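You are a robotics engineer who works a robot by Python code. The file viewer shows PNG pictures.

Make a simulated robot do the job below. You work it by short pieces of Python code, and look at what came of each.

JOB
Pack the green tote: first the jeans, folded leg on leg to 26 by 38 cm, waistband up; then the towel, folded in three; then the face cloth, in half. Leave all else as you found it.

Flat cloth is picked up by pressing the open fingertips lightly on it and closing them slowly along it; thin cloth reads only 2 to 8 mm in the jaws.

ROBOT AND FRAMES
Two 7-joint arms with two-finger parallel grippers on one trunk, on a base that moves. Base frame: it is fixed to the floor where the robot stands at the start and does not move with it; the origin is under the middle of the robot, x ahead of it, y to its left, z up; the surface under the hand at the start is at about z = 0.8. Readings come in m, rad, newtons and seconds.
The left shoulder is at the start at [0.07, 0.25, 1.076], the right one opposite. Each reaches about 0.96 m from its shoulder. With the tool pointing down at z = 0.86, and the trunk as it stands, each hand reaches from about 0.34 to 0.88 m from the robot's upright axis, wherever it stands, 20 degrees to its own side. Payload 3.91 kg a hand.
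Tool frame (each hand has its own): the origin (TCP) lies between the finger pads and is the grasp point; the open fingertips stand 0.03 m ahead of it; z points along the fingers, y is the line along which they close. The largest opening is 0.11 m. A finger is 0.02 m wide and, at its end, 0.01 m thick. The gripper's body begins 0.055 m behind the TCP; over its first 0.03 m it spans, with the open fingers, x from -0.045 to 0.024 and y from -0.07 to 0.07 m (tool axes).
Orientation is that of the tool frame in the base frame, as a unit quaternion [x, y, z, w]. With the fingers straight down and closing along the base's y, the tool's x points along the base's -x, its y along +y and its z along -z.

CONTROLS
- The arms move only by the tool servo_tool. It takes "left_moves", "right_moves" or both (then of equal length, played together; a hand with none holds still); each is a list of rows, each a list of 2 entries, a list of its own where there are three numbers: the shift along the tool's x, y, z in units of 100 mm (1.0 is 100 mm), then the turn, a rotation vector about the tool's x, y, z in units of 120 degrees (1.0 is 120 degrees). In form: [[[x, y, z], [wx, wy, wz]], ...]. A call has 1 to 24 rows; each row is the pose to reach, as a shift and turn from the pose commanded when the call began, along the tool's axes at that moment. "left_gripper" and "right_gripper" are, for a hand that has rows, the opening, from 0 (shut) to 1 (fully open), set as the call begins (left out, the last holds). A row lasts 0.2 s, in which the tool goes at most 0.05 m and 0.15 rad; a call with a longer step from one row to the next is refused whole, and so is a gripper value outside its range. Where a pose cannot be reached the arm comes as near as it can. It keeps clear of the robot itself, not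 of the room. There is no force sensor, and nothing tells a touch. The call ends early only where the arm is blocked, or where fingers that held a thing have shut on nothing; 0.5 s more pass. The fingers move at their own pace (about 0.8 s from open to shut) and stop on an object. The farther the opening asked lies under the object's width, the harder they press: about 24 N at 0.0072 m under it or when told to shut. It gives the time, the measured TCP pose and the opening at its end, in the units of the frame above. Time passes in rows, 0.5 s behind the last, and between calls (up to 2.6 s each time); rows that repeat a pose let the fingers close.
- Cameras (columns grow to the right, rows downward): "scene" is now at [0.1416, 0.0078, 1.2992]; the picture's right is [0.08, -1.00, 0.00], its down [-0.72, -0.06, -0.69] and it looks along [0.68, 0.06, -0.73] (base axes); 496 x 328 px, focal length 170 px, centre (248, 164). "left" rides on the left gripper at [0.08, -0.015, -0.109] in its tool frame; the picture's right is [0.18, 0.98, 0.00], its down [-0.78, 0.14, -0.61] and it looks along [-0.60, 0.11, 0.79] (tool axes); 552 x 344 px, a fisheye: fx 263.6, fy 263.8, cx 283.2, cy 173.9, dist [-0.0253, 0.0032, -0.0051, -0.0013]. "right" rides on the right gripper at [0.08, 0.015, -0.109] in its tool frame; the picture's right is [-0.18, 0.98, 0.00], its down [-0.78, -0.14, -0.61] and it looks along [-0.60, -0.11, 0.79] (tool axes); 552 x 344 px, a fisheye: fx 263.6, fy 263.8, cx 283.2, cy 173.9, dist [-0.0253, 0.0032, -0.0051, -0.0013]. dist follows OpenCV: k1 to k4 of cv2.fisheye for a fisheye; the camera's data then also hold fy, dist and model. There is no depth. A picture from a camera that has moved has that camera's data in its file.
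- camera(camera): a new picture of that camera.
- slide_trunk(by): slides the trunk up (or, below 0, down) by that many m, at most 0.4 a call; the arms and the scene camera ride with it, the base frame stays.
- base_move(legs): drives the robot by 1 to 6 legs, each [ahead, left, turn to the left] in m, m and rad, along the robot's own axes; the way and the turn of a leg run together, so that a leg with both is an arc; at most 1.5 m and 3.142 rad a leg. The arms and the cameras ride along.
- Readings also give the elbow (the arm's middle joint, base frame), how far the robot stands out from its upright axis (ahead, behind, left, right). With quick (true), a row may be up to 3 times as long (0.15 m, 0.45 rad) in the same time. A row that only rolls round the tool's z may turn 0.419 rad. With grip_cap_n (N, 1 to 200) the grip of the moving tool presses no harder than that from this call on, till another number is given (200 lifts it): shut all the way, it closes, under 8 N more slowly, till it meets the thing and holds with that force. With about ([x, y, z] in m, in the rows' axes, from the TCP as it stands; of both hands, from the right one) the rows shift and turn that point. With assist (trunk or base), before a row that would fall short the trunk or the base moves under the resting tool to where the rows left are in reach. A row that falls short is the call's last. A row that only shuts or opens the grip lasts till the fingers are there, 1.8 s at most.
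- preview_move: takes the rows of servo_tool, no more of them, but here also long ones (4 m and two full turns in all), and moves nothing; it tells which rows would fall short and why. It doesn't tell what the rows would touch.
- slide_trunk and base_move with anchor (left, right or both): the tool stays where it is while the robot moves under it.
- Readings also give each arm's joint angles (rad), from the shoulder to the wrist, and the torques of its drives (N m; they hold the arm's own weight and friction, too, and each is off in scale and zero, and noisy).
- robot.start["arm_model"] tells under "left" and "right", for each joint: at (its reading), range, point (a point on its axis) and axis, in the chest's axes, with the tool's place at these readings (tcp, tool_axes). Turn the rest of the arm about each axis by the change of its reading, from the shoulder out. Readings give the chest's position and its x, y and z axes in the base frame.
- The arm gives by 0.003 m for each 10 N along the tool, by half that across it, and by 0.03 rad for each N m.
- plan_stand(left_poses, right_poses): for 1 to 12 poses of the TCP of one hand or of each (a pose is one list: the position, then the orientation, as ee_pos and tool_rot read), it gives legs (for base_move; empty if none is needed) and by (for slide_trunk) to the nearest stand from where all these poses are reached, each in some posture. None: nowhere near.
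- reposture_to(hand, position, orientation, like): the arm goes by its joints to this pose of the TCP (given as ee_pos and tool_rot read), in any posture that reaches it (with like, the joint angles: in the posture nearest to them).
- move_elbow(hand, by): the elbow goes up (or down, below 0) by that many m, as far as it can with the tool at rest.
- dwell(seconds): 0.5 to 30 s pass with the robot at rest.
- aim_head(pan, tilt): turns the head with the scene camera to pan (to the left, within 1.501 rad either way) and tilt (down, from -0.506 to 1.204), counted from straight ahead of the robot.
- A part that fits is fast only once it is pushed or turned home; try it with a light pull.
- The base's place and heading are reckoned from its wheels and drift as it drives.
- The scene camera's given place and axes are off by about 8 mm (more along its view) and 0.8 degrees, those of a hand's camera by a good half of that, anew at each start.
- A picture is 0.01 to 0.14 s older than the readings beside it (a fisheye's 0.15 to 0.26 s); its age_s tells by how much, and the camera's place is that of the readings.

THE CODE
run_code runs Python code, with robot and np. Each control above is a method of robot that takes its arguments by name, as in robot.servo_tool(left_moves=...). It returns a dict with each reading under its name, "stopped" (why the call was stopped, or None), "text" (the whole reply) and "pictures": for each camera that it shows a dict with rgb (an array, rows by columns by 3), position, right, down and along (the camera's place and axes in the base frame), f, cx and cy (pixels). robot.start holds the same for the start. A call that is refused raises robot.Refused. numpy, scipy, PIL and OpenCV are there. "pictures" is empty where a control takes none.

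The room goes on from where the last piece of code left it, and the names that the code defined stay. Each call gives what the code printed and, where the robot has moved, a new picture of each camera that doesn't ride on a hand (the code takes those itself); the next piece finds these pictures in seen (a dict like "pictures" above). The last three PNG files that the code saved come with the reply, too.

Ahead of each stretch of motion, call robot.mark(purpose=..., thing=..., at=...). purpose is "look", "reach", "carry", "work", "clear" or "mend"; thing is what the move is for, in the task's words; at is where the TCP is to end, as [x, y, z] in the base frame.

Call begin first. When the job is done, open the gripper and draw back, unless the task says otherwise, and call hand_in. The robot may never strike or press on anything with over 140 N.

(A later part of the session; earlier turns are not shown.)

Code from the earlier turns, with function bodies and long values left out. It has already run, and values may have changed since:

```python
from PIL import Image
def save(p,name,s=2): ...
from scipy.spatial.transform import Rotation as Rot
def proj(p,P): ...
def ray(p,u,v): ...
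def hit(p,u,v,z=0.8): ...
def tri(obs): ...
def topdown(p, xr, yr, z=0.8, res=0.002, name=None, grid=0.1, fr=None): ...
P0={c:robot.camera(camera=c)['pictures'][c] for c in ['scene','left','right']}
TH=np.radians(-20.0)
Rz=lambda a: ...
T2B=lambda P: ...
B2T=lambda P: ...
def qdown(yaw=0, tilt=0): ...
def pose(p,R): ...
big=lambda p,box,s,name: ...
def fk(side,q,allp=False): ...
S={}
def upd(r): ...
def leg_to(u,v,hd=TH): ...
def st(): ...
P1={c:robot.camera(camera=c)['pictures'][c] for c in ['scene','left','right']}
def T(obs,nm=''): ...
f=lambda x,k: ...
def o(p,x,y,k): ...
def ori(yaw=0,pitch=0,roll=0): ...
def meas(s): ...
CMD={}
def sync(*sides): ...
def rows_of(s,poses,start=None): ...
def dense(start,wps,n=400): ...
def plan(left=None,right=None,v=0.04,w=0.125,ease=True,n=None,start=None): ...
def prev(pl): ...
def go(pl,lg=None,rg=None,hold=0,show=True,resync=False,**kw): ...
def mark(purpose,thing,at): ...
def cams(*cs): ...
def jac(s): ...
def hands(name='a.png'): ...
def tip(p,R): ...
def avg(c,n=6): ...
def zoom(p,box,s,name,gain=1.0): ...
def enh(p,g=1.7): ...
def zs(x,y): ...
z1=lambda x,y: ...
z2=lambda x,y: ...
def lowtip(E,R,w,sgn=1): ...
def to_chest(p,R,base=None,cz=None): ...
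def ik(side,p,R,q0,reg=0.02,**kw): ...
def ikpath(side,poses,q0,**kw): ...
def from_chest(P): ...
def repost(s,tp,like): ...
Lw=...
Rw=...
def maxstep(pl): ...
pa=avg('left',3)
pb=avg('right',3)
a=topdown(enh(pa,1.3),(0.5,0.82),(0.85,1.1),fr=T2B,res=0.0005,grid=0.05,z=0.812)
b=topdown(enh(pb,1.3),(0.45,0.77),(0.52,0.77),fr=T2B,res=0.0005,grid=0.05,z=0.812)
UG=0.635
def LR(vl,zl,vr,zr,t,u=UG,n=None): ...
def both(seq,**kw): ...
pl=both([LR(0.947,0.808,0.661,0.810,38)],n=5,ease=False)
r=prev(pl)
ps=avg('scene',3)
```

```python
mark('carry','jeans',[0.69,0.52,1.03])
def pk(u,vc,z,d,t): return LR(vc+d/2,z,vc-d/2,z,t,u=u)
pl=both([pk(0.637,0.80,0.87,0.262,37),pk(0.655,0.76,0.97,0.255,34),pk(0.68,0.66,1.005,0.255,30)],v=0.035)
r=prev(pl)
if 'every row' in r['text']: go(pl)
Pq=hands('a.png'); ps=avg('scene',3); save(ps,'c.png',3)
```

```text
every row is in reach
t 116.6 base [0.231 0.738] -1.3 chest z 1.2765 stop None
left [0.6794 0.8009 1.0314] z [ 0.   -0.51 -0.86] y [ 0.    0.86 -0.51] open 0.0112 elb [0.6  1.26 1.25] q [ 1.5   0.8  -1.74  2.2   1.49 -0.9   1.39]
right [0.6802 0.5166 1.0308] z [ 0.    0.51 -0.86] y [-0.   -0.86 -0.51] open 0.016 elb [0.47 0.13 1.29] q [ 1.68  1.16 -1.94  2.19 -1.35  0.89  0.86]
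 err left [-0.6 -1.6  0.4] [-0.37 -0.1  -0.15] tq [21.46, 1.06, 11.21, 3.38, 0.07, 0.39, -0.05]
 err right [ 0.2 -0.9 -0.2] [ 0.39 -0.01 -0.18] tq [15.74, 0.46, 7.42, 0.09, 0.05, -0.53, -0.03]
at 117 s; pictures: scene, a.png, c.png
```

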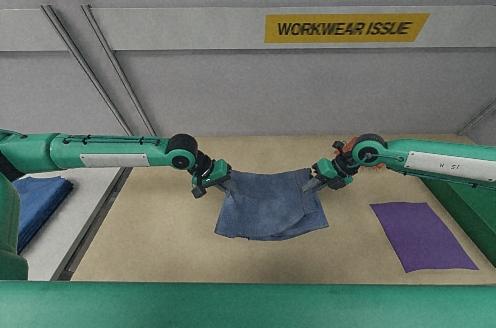

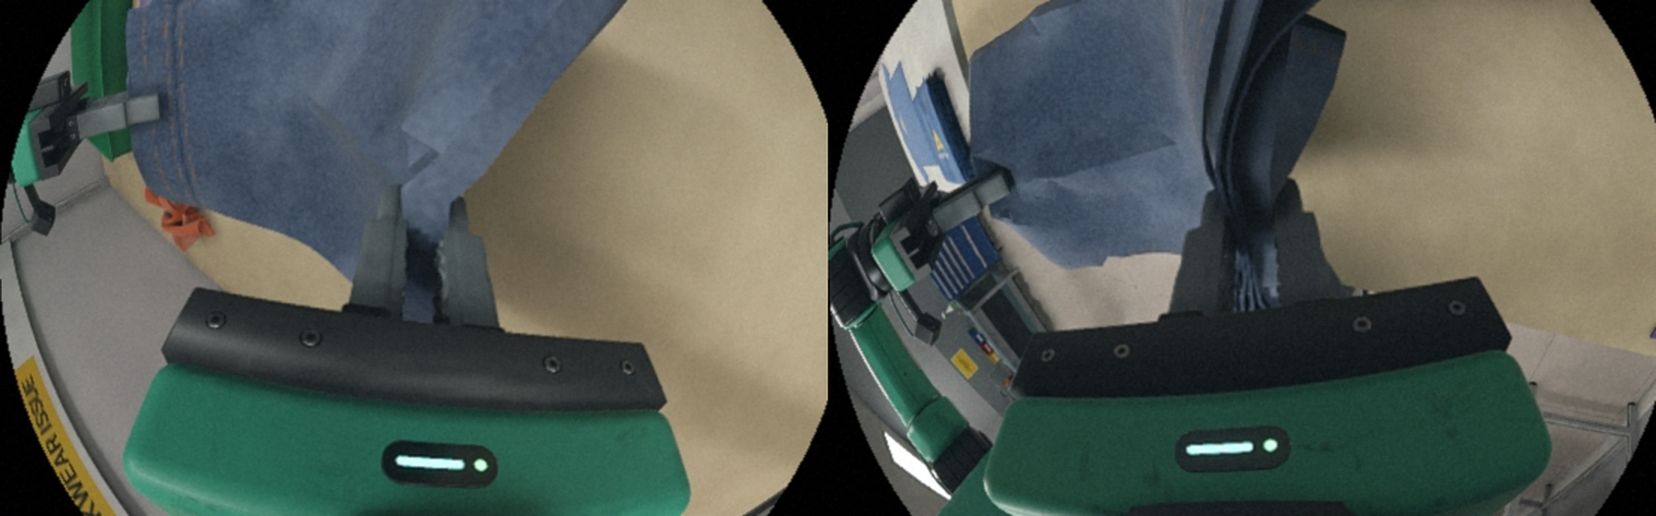

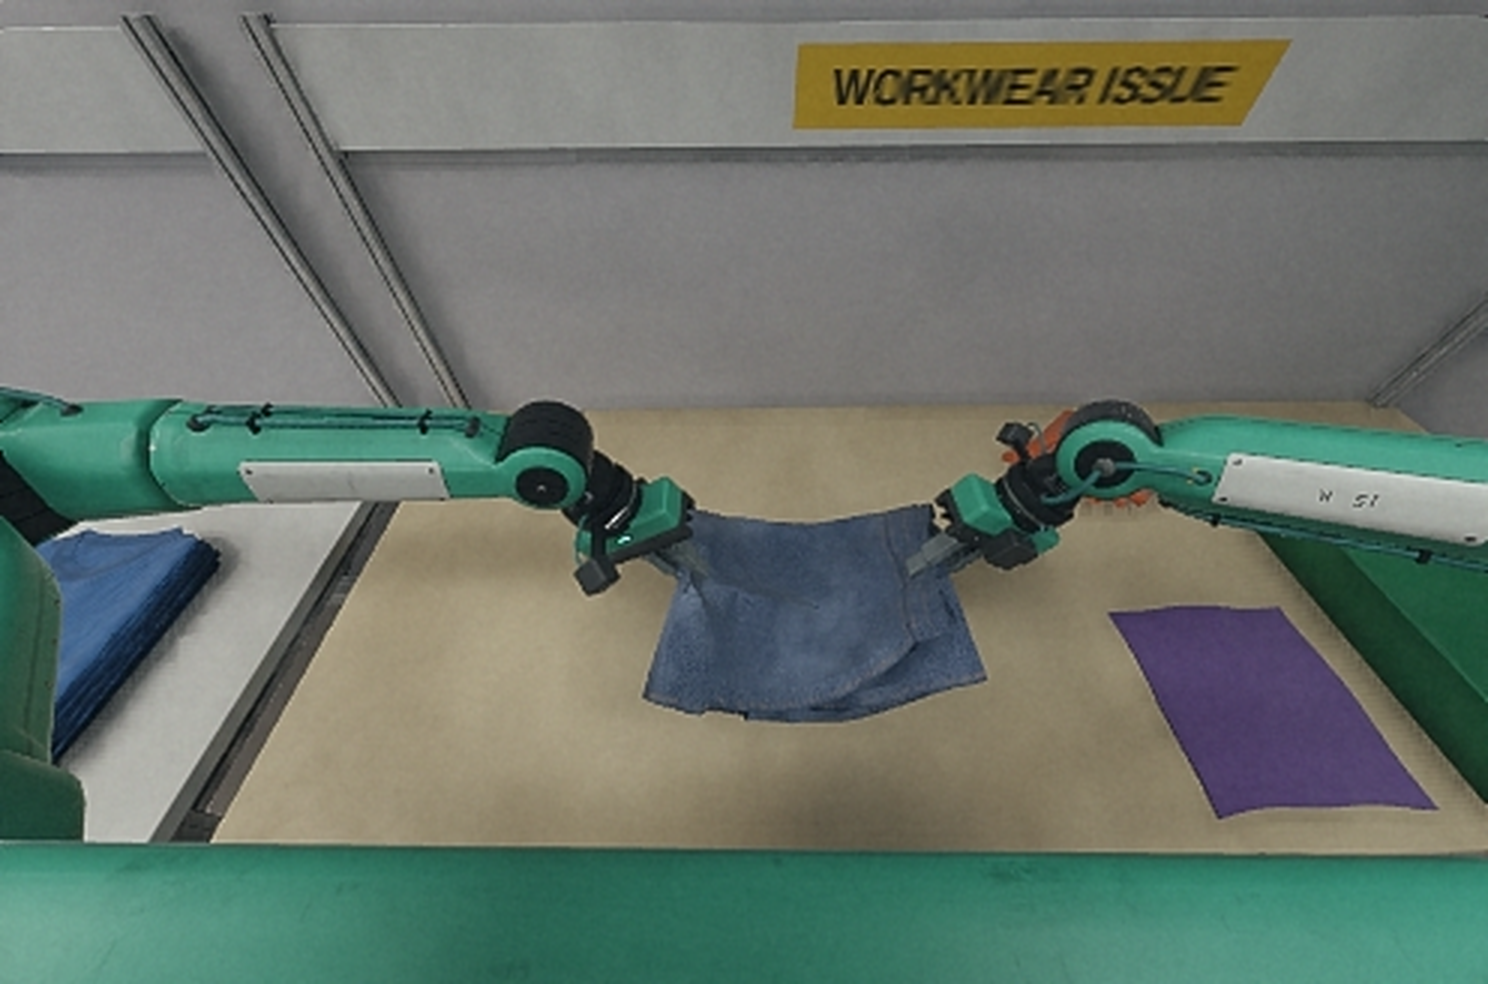

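```python
for z in (0.9,0.92,0.94): print(B2T(hit(ps,f(830,3),f(722,3),z)).round(3))
def drive(u,v,hd=0,**kw):
    x,y,h=S['robot x, y, heading']; b0=B2T([x,y,0]); h0=h
    r=upd(robot.base_move(legs=[leg_to(u,v,TH+np.radians(hd))],**kw)); sync(); st(); print('out',S['stands out']); return r
mark('carry','jeans',[0.68,-0.14,1.03])
drive(0.23,0.08)
ps=avg('scene',4); save(ps,'a.png',3)
topdown(enh(ps,1.5),(0.40,1.25),(-0.75,0.35),fr=T2B,res=0.001,grid=0.05,z=0.882,name='b.png');
topdown(enh(ps,1.5),(0.40,1.25),(-0.75,0.35),fr=T2B,res=0.001,grid=0.05,z=0.80,name='c.png');
```

```text
[0.555 0.638 0.9  ]
[0.549 0.641 0.92 ]
[0.543 0.644 0.94 ]
t 121.2 base [0.231 0.089] -0.7 chest z 1.2764 stop None
left [0.6757 0.1531 1.0301] z [ 0.   -0.51 -0.86] y [-0.    0.86 -0.51] open 0.0112 elb [0.6  0.61 1.25] q [ 1.5   0.81 -1.74  2.2   1.49 -0.9   1.39]
right [ 0.6785 -0.132   1.0301] z [-0.    0.5  -0.86] y [ 0.   -0.86 -0.5 ] open 0.016 elb [ 0.47 -0.52  1.29] q [ 1.68  1.15 -1.94  2.19 -1.35  0.89  0.87]
out [0.56, 0.29, 0.6, 0.69]
at 121 s; pictures: scene, a.png, b.png, c.png
```

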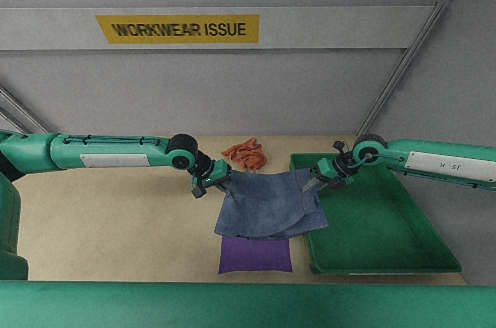

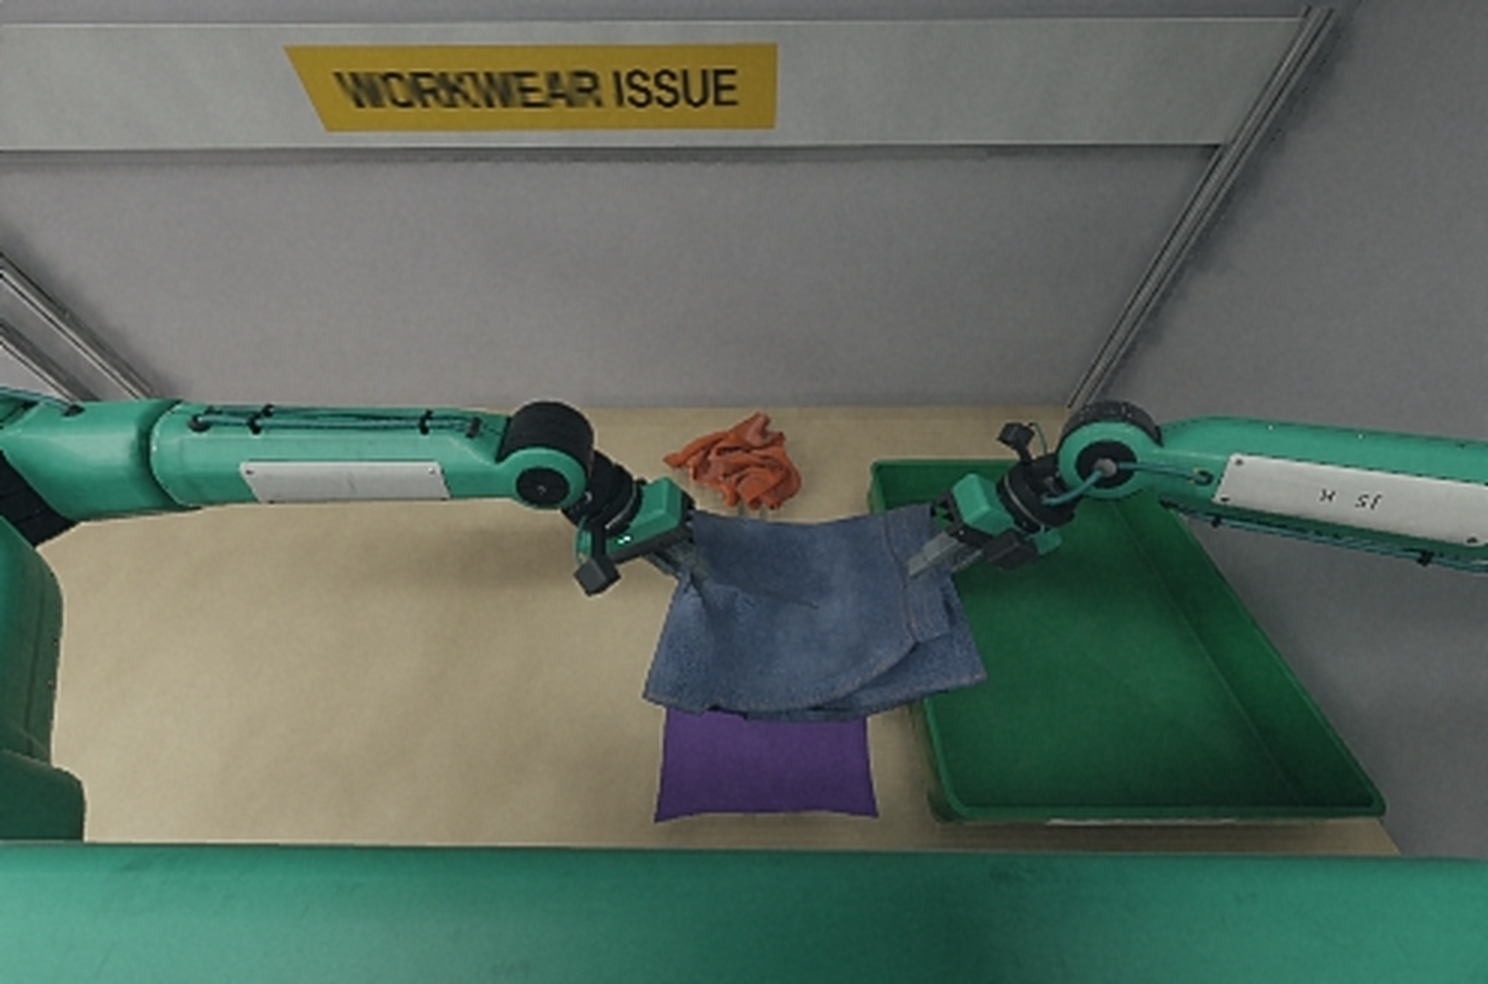

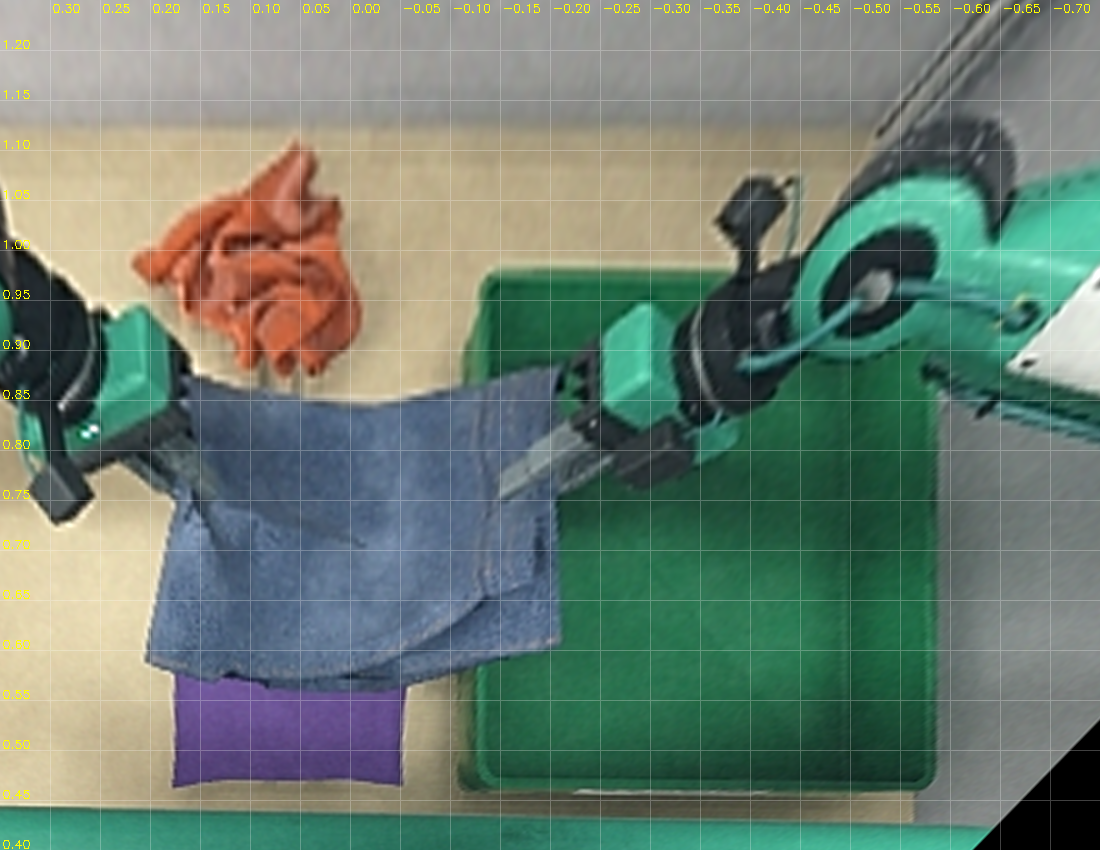

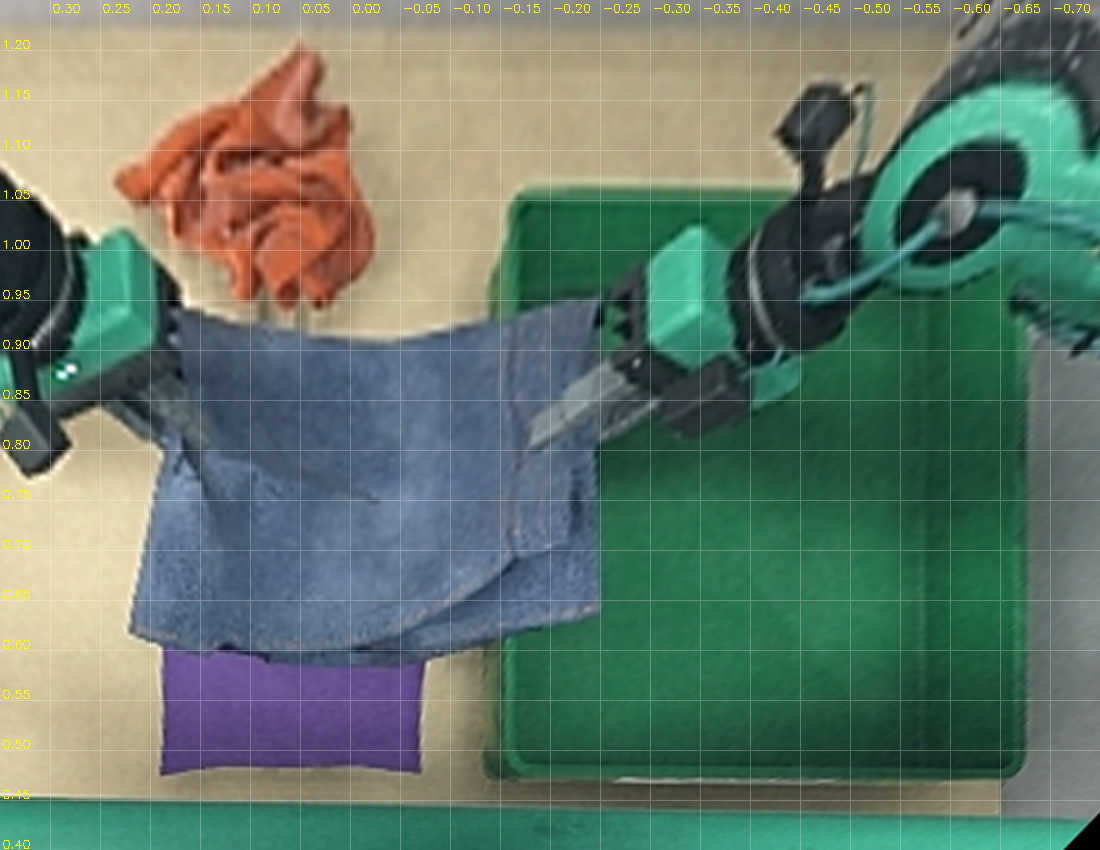

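```python
mark('carry','jeans',[0.70,-0.495,0.97])
pl=both([pk(0.69,-0.17,1.01,0.255,26),pk(0.70,-0.335,1.0,0.255,22),pk(0.70,-0.354,0.945,0.256,20)],v=0.04)
r=prev(pl)
if 'every row' in r['text']: go(pl)
print(S['stands out'])
Pq=hands('a.png'); ps=avg('scene',3); zoom(ps,(270,130,496,290),6,'c.png',1.7)
```

```text
every row is in reach
t 124.5 base [0.231 0.089] -0.7 chest z 1.277 stop None
left [ 0.6999 -0.216   0.9727] z [ 0.   -0.34 -0.94] y [ 0.    0.94 -0.34] open 0.0112 elb [0.68 0.22 1.22] q [ 1.43 -0.25 -1.75  1.31  1.47 -1.04  1.58]
right [ 0.6994 -0.4925  0.9731] z [ 0.    0.35 -0.94] y [-0.   -0.94 -0.35] open 0.016 elb [ 0.34 -0.56  1.27] q [ 1.61  1.49 -1.93  1.58 -1.2   1.24 -0.04]
 err left [-0.1 -0.2 -0.5] [ 0.14 -0.15 -0.2 ] tq [25.17, -3.38, 11.88, 1.63, 0.12, 0.16, -0.03]
 err right [-0.6 -0.2 -0.1] [ 0.36 -0.01 -0.13] tq [12.19, 0.62, 8.73, -1.21, 0.02, -0.1, -0.11]
[0.58, 0.29, 0.32, 0.71]
at 125 s; pictures: scene, a.png, c.png
```

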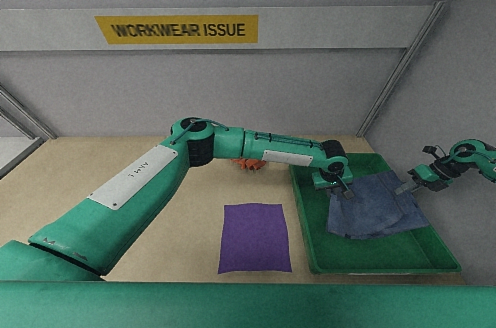

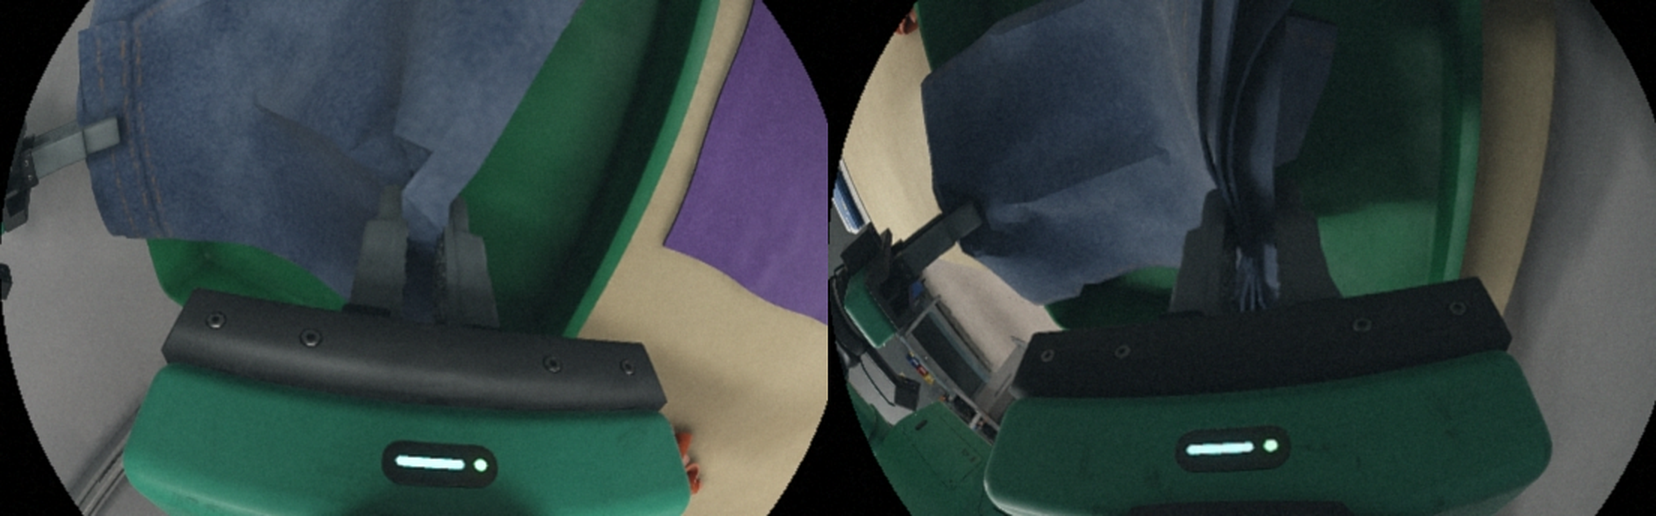

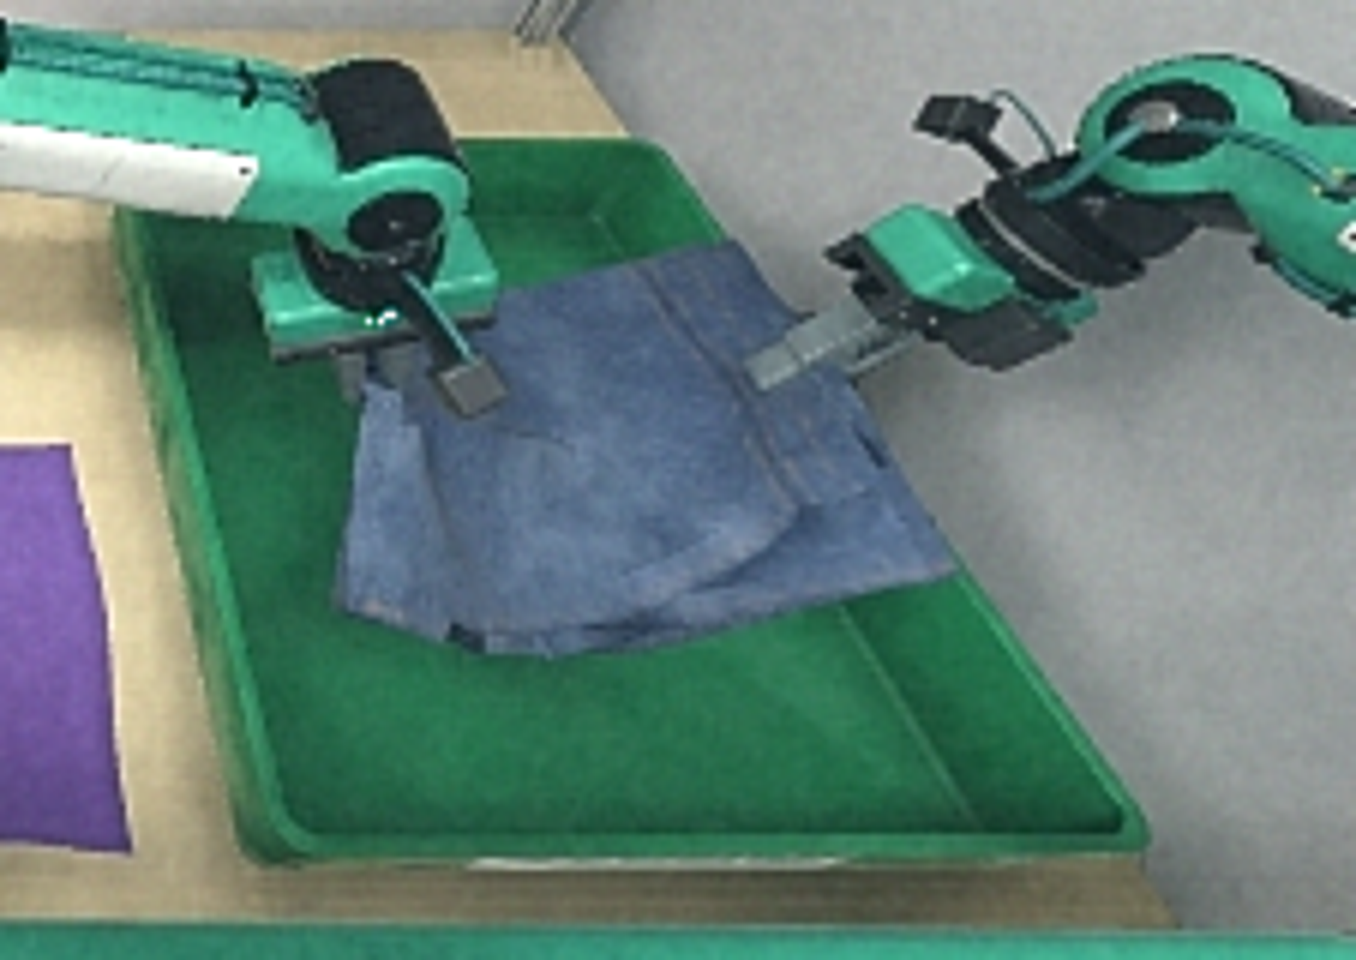

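```python
a=topdown(enh(Pq['left'],1.8),(0.55,0.85),(-0.3,-0.05),fr=T2B,res=0.0005,grid=0.025,z=0.878)
b=topdown(enh(Pq['right'],2.2),(0.55,0.85),(-0.68,-0.43),fr=T2B,res=0.0005,grid=0.025,z=0.878)
Image.fromarray(np.hstack([a[:599],b[:599]])).save('b.png')
```

```text
at 125 s; pictures: b.png
```

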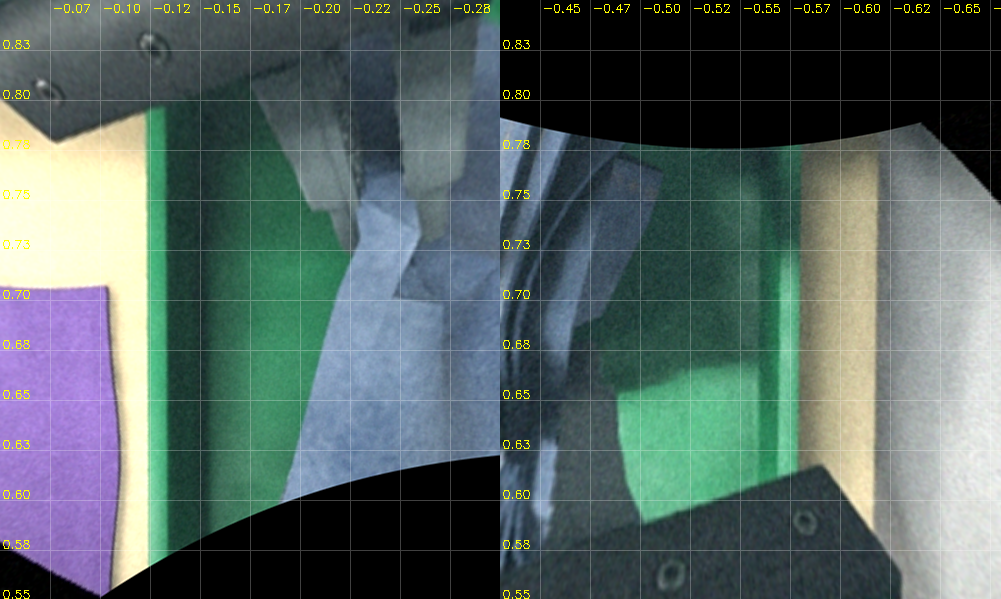

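```python
mark('carry','jeans',[0.70,-0.498,0.868])
pl=both([pk(0.70,-0.348,0.89,0.262,20),pk(0.70,-0.347,0.86,0.274,21),pk(0.70,-0.347,0.84,0.284,21)],v=0.02)
r=prev(pl)
if 'every row' in r['text']: go(pl)
Pq=hands('a.png'); ps=avg('scene',3); zoom(ps,(270,130,496,290),6,'c.png',1.7)
```

```text
every row is in reach
t 127.6 base [0.231 0.089] -0.6 chest z 1.276 stop None
left [ 0.7004 -0.1929  0.8685] z [ 0.   -0.36 -0.93] y [-0.01  0.93 -0.36] open 0.0112 elb [0.67 0.23 1.16] q [ 1.28 -0.22 -1.87  1.26  1.37 -0.91  1.56]
right [ 0.7007 -0.5     0.8695] z [-0.    0.35 -0.94] y [-0.   -0.94 -0.35] open 0.016 elb [ 0.39 -0.55  1.26] q [ 1.46  1.37 -2.06  1.43 -1.07  1.01 -0.21]
 err left [0.4 1.4 0.5] [0.18 0.02 0.33] tq [23.65, -5.55, 10.89, 3.96, 0.29, 0.31, -0.08]
 err right [ 0.7 -0.3  1.5] [-0.3   0.03 -0.01] tq [11.73, 4.1, 6.1, -0.6, 0.39, 0.06, -0.02]
at 128 s; pictures: scene, a.png, c.png
```

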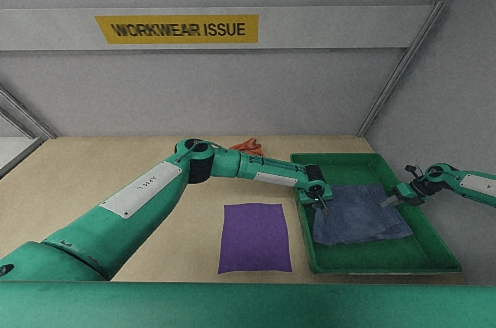

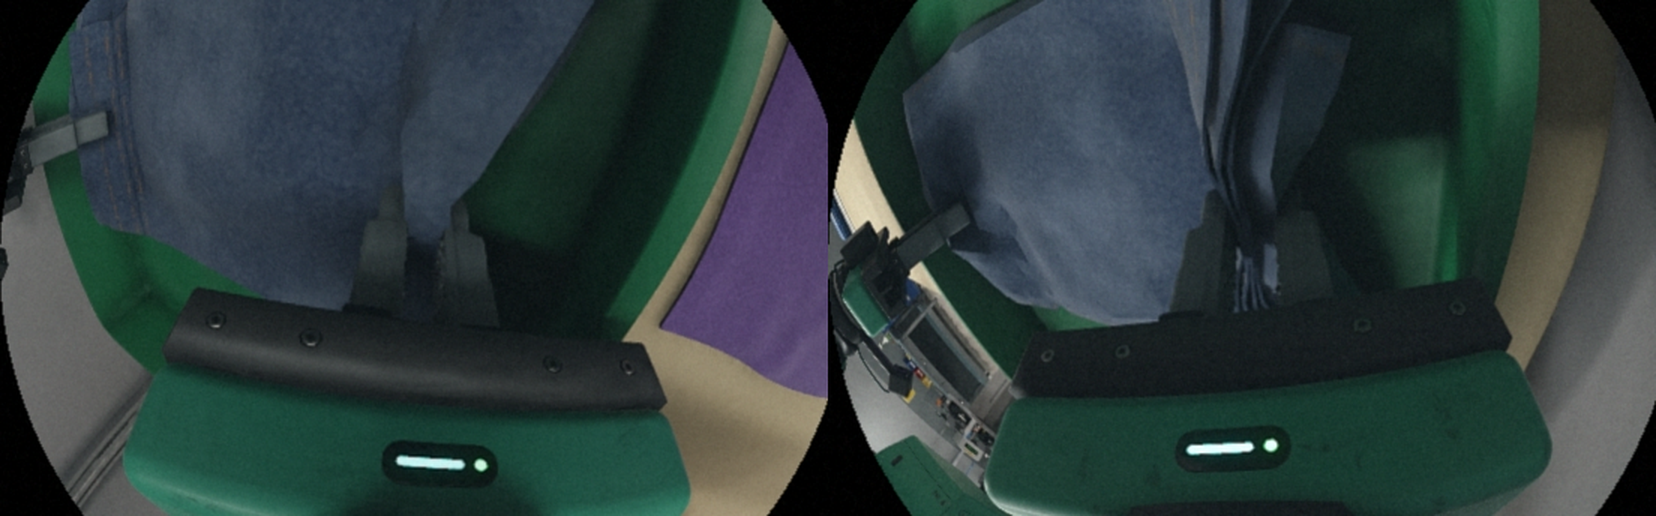

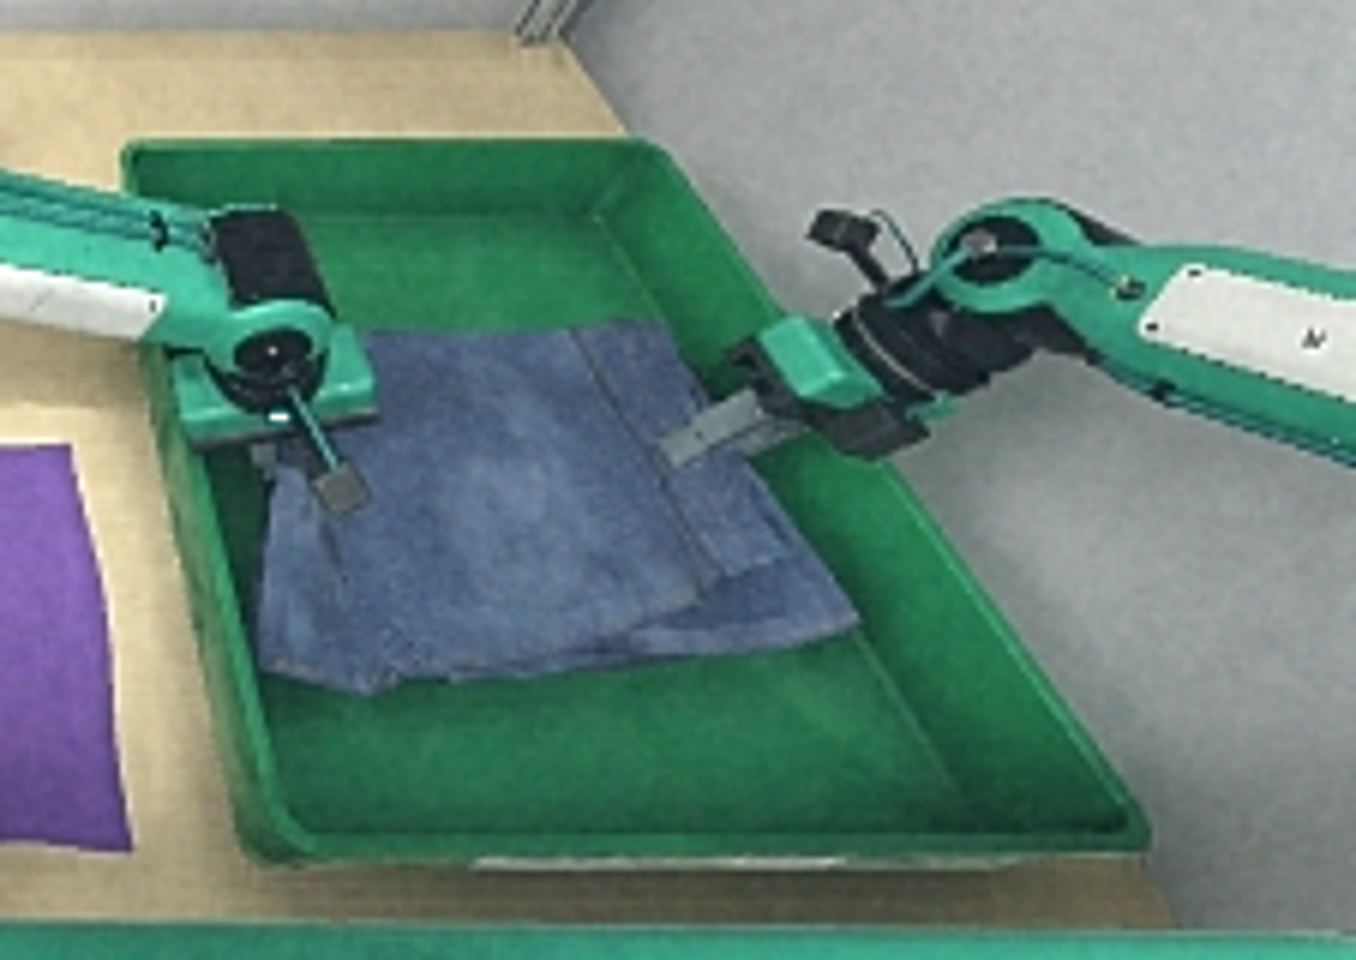

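```python
mark('clear','jeans',[0.72,-0.46,1.02])
pl=both([pk(0.70,-0.348,0.868,0.316,18),pk(0.70,-0.348,0.91,0.336,12),pk(0.71,-0.32,0.98,0.34,4)],v=0.025)
pl={s:[CMD[s]]*2+p for s,p in pl.items()}
r=prev(pl)
if 'every row' in r['text']: go(pl,lg=0.048,rg=0.05,resync=True)
Pq=hands('a.png'); ps=avg('scene',5); zoom(ps,(270,130,496,290),6,'c.png',1.7)
topdown(enh(ps,1.8),(0.45,1.0),(-0.65,-0.08),fr=T2B,res=0.0007,grid=0.05,z=0.825,name='b.png');
```

```text
every row is in reach
t 131.4 base [0.231 0.089] -0.6 chest z 1.281 stop None
left [ 0.7094 -0.1466  1.0101] z [-0.   -0.07 -1.  ] y [ 0.    1.   -0.07] open 0.0479 elb [0.69 0.23 1.27] q [ 1.56 -0.2  -1.76  1.37  1.59 -1.31  1.58]
right [ 0.7098 -0.4907  1.0108] z [ 0.    0.07 -1.  ] y [-0.   -1.   -0.07] open 0.05 elb [ 0.35 -0.56  1.28] q [ 1.71  1.48 -1.92  1.72 -1.52  1.34  0.21]
 err left [-0.6  1.3  0.2] [ 0.04 -0.   -0.06] tq [24.95, -1.12, 11.05, 0.73, 0.04, 0.06, 0.02]
 err right [-0.2  1.4  0.9] [-0.02 -0.11 -0.06] tq [10.78, -1.82, 8.11, -0.75, -0.2, -0.2, 0.02]
at 131 s; pictures: scene, a.png, c.png, b.png
```

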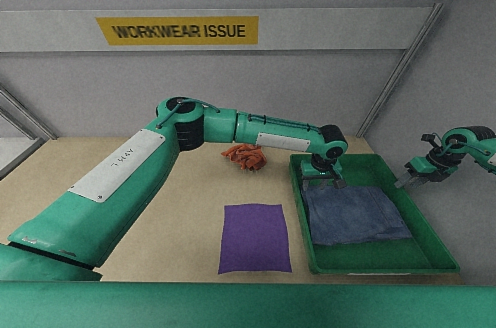

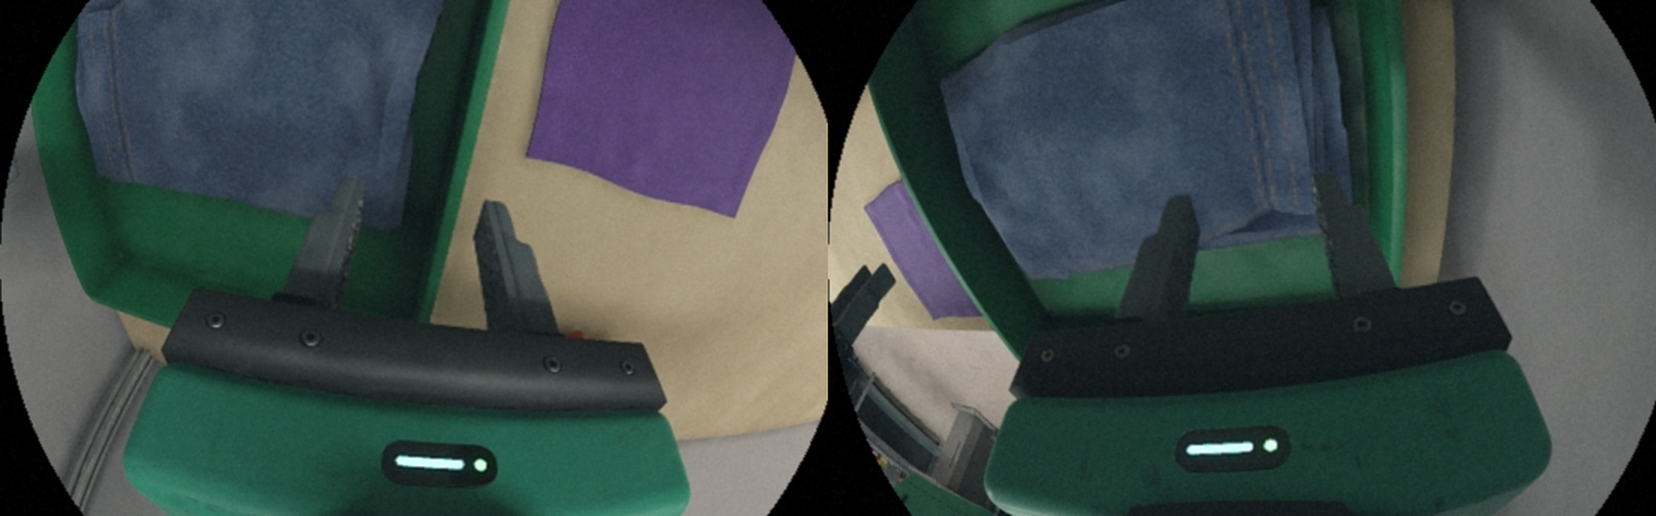

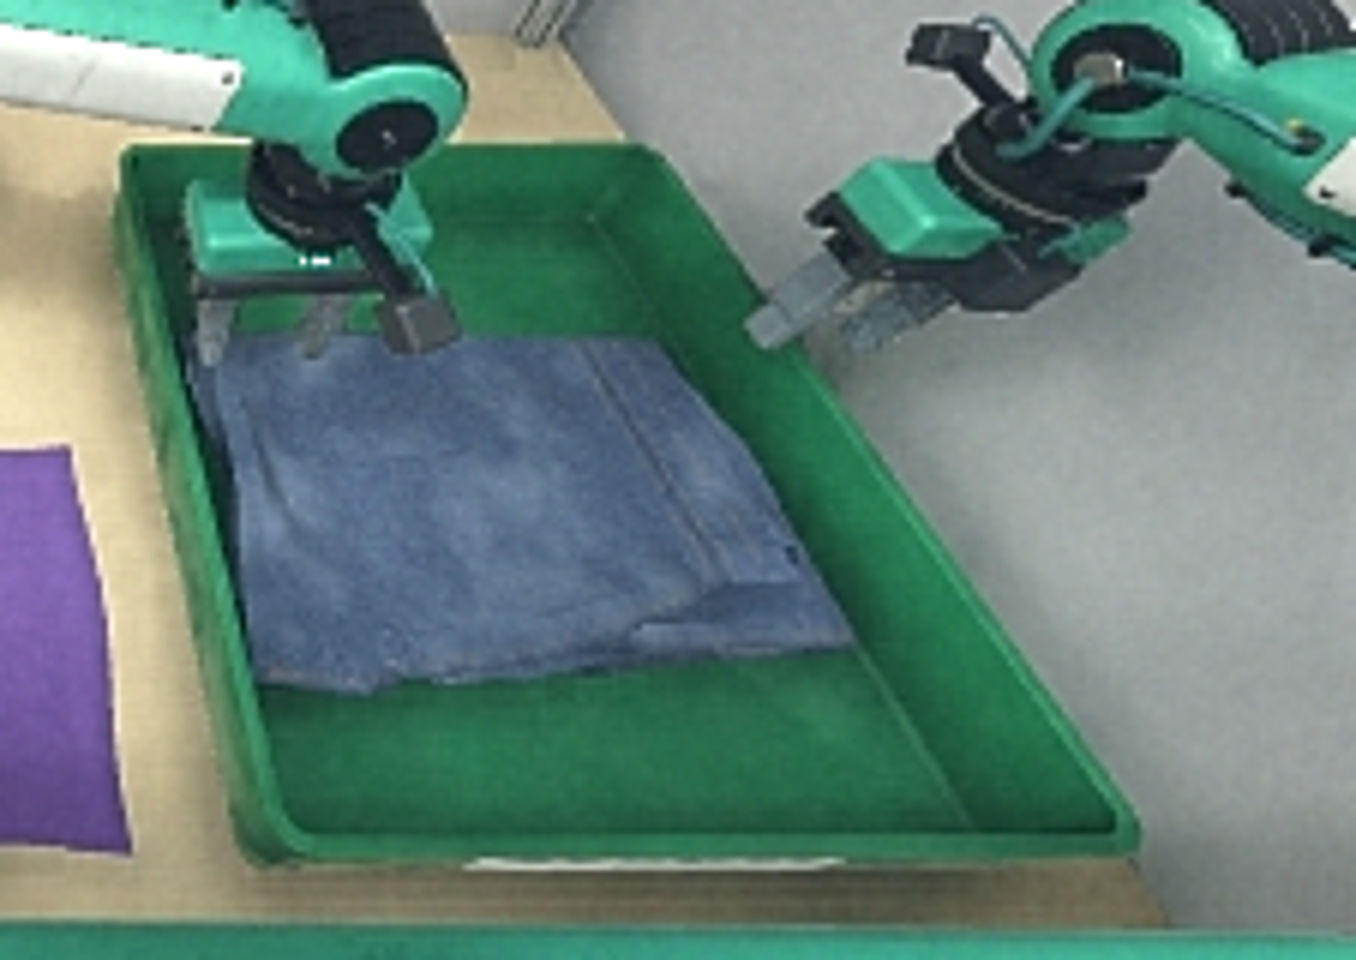

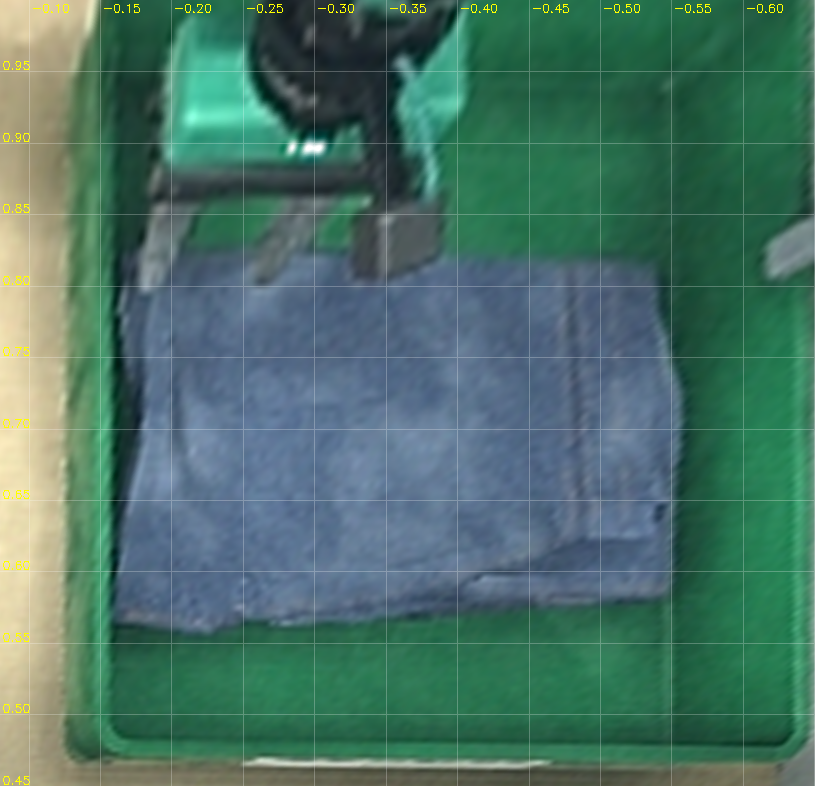

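```python
def crop(p,c,r,s=8,g=1.3):
    uv=proj(p,T2B(c)); x,y=int(uv[0]),int(uv[1])
    im=Image.fromarray(enh(p,g)['rgb']).crop((x-r,y-r,x+r,y+r)).resize((520,520),Image.BICUBIC); return np.array(im)
c=[1.06,0.10,0.82]
ims=[crop(P0['left'],c,42),crop(P0['scene'],c,32),crop(P1['scene'],c,34),crop(ps,c,30)]
Image.fromarray(np.vstack([np.hstack(ims[:2]),np.hstack(ims[2:])])).save('a.png')
```

```text
at 131 s; pictures: a.png
```

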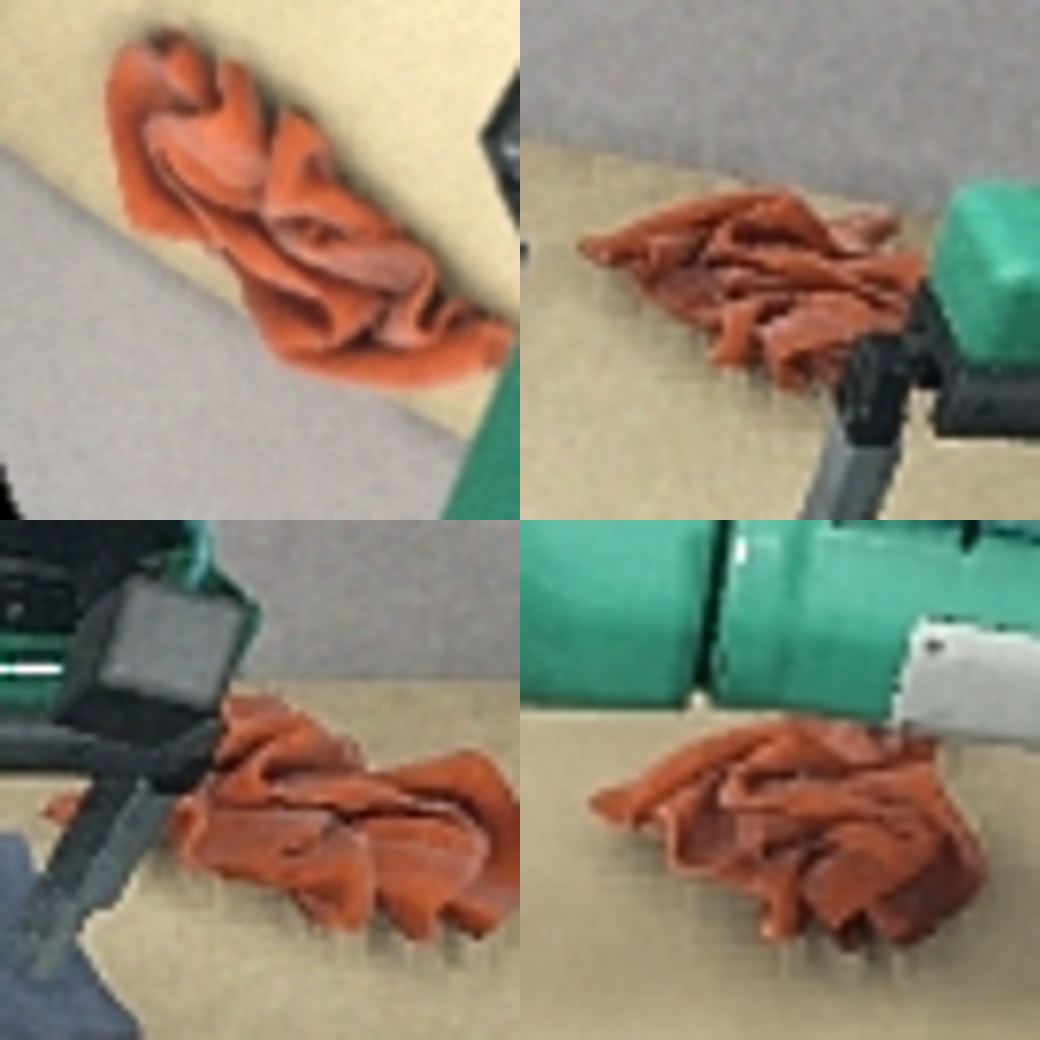

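```python
mark('reach','towel',[0.97,0.16,0.96])
pl=plan(left=[tip([0.82,0.02,0.985],ori(0,10,-2)),tip([0.98,0.15,0.935],ori(0,22,0))],right=[tip([0.69,-0.38,1.0],ori(-140,0,3)),tip([0.67,-0.25,1.0],ori(-95,0,0))],v=0.045,w=0.14)
r=prev(pl)
if 'every row' in r['text']: go(pl,lg=0.05,resync=True)
pa=avg('left',5); zoom(pa,(90,0,450,240),4,'a.png',1.3); ps=avg('scene',4)
topdown(enh(pa,1.3),(0.88,1.25),(-0.1,0.32),fr=T2B,res=0.0005,grid=0.05,z=0.815,name='b.png');
```

```text
every row is in reach
t 134.4 base [0.231 0.089] -0.6 chest z 1.2789 stop None
left [0.9685 0.15   0.9637] z [ 0.37 -0.   -0.93] y [-0.  1. -0.] open 0.051 elb [0.69 0.44 1.27] q [ 1.56  0.3  -1.94  1.32  1.28 -1.03  1.18]
right [ 0.6686 -0.2501  1.03  ] z [ 0.  0. -1.] y [ 1.   -0.09  0.  ] open 0.05 elb [ 0.44 -0.54  1.29] q [ 1.72  1.24 -1.91  2.22 -1.66  1.38 -0.51]
 err left [-0.3 -0.   0.9] [-0.15  0.08  0.14] tq [29.78, -0.37, 9.62, 0.35, -0.3, 0.08, 0.01]
 err right [-1.4 -0.1 -0. ] [-0.   -0.   -0.16] tq [13.75, 0.11, 6.73, -0.35, -0.11, -0.12, -0.06]
at 134 s; pictures: scene, a.png, b.png
```

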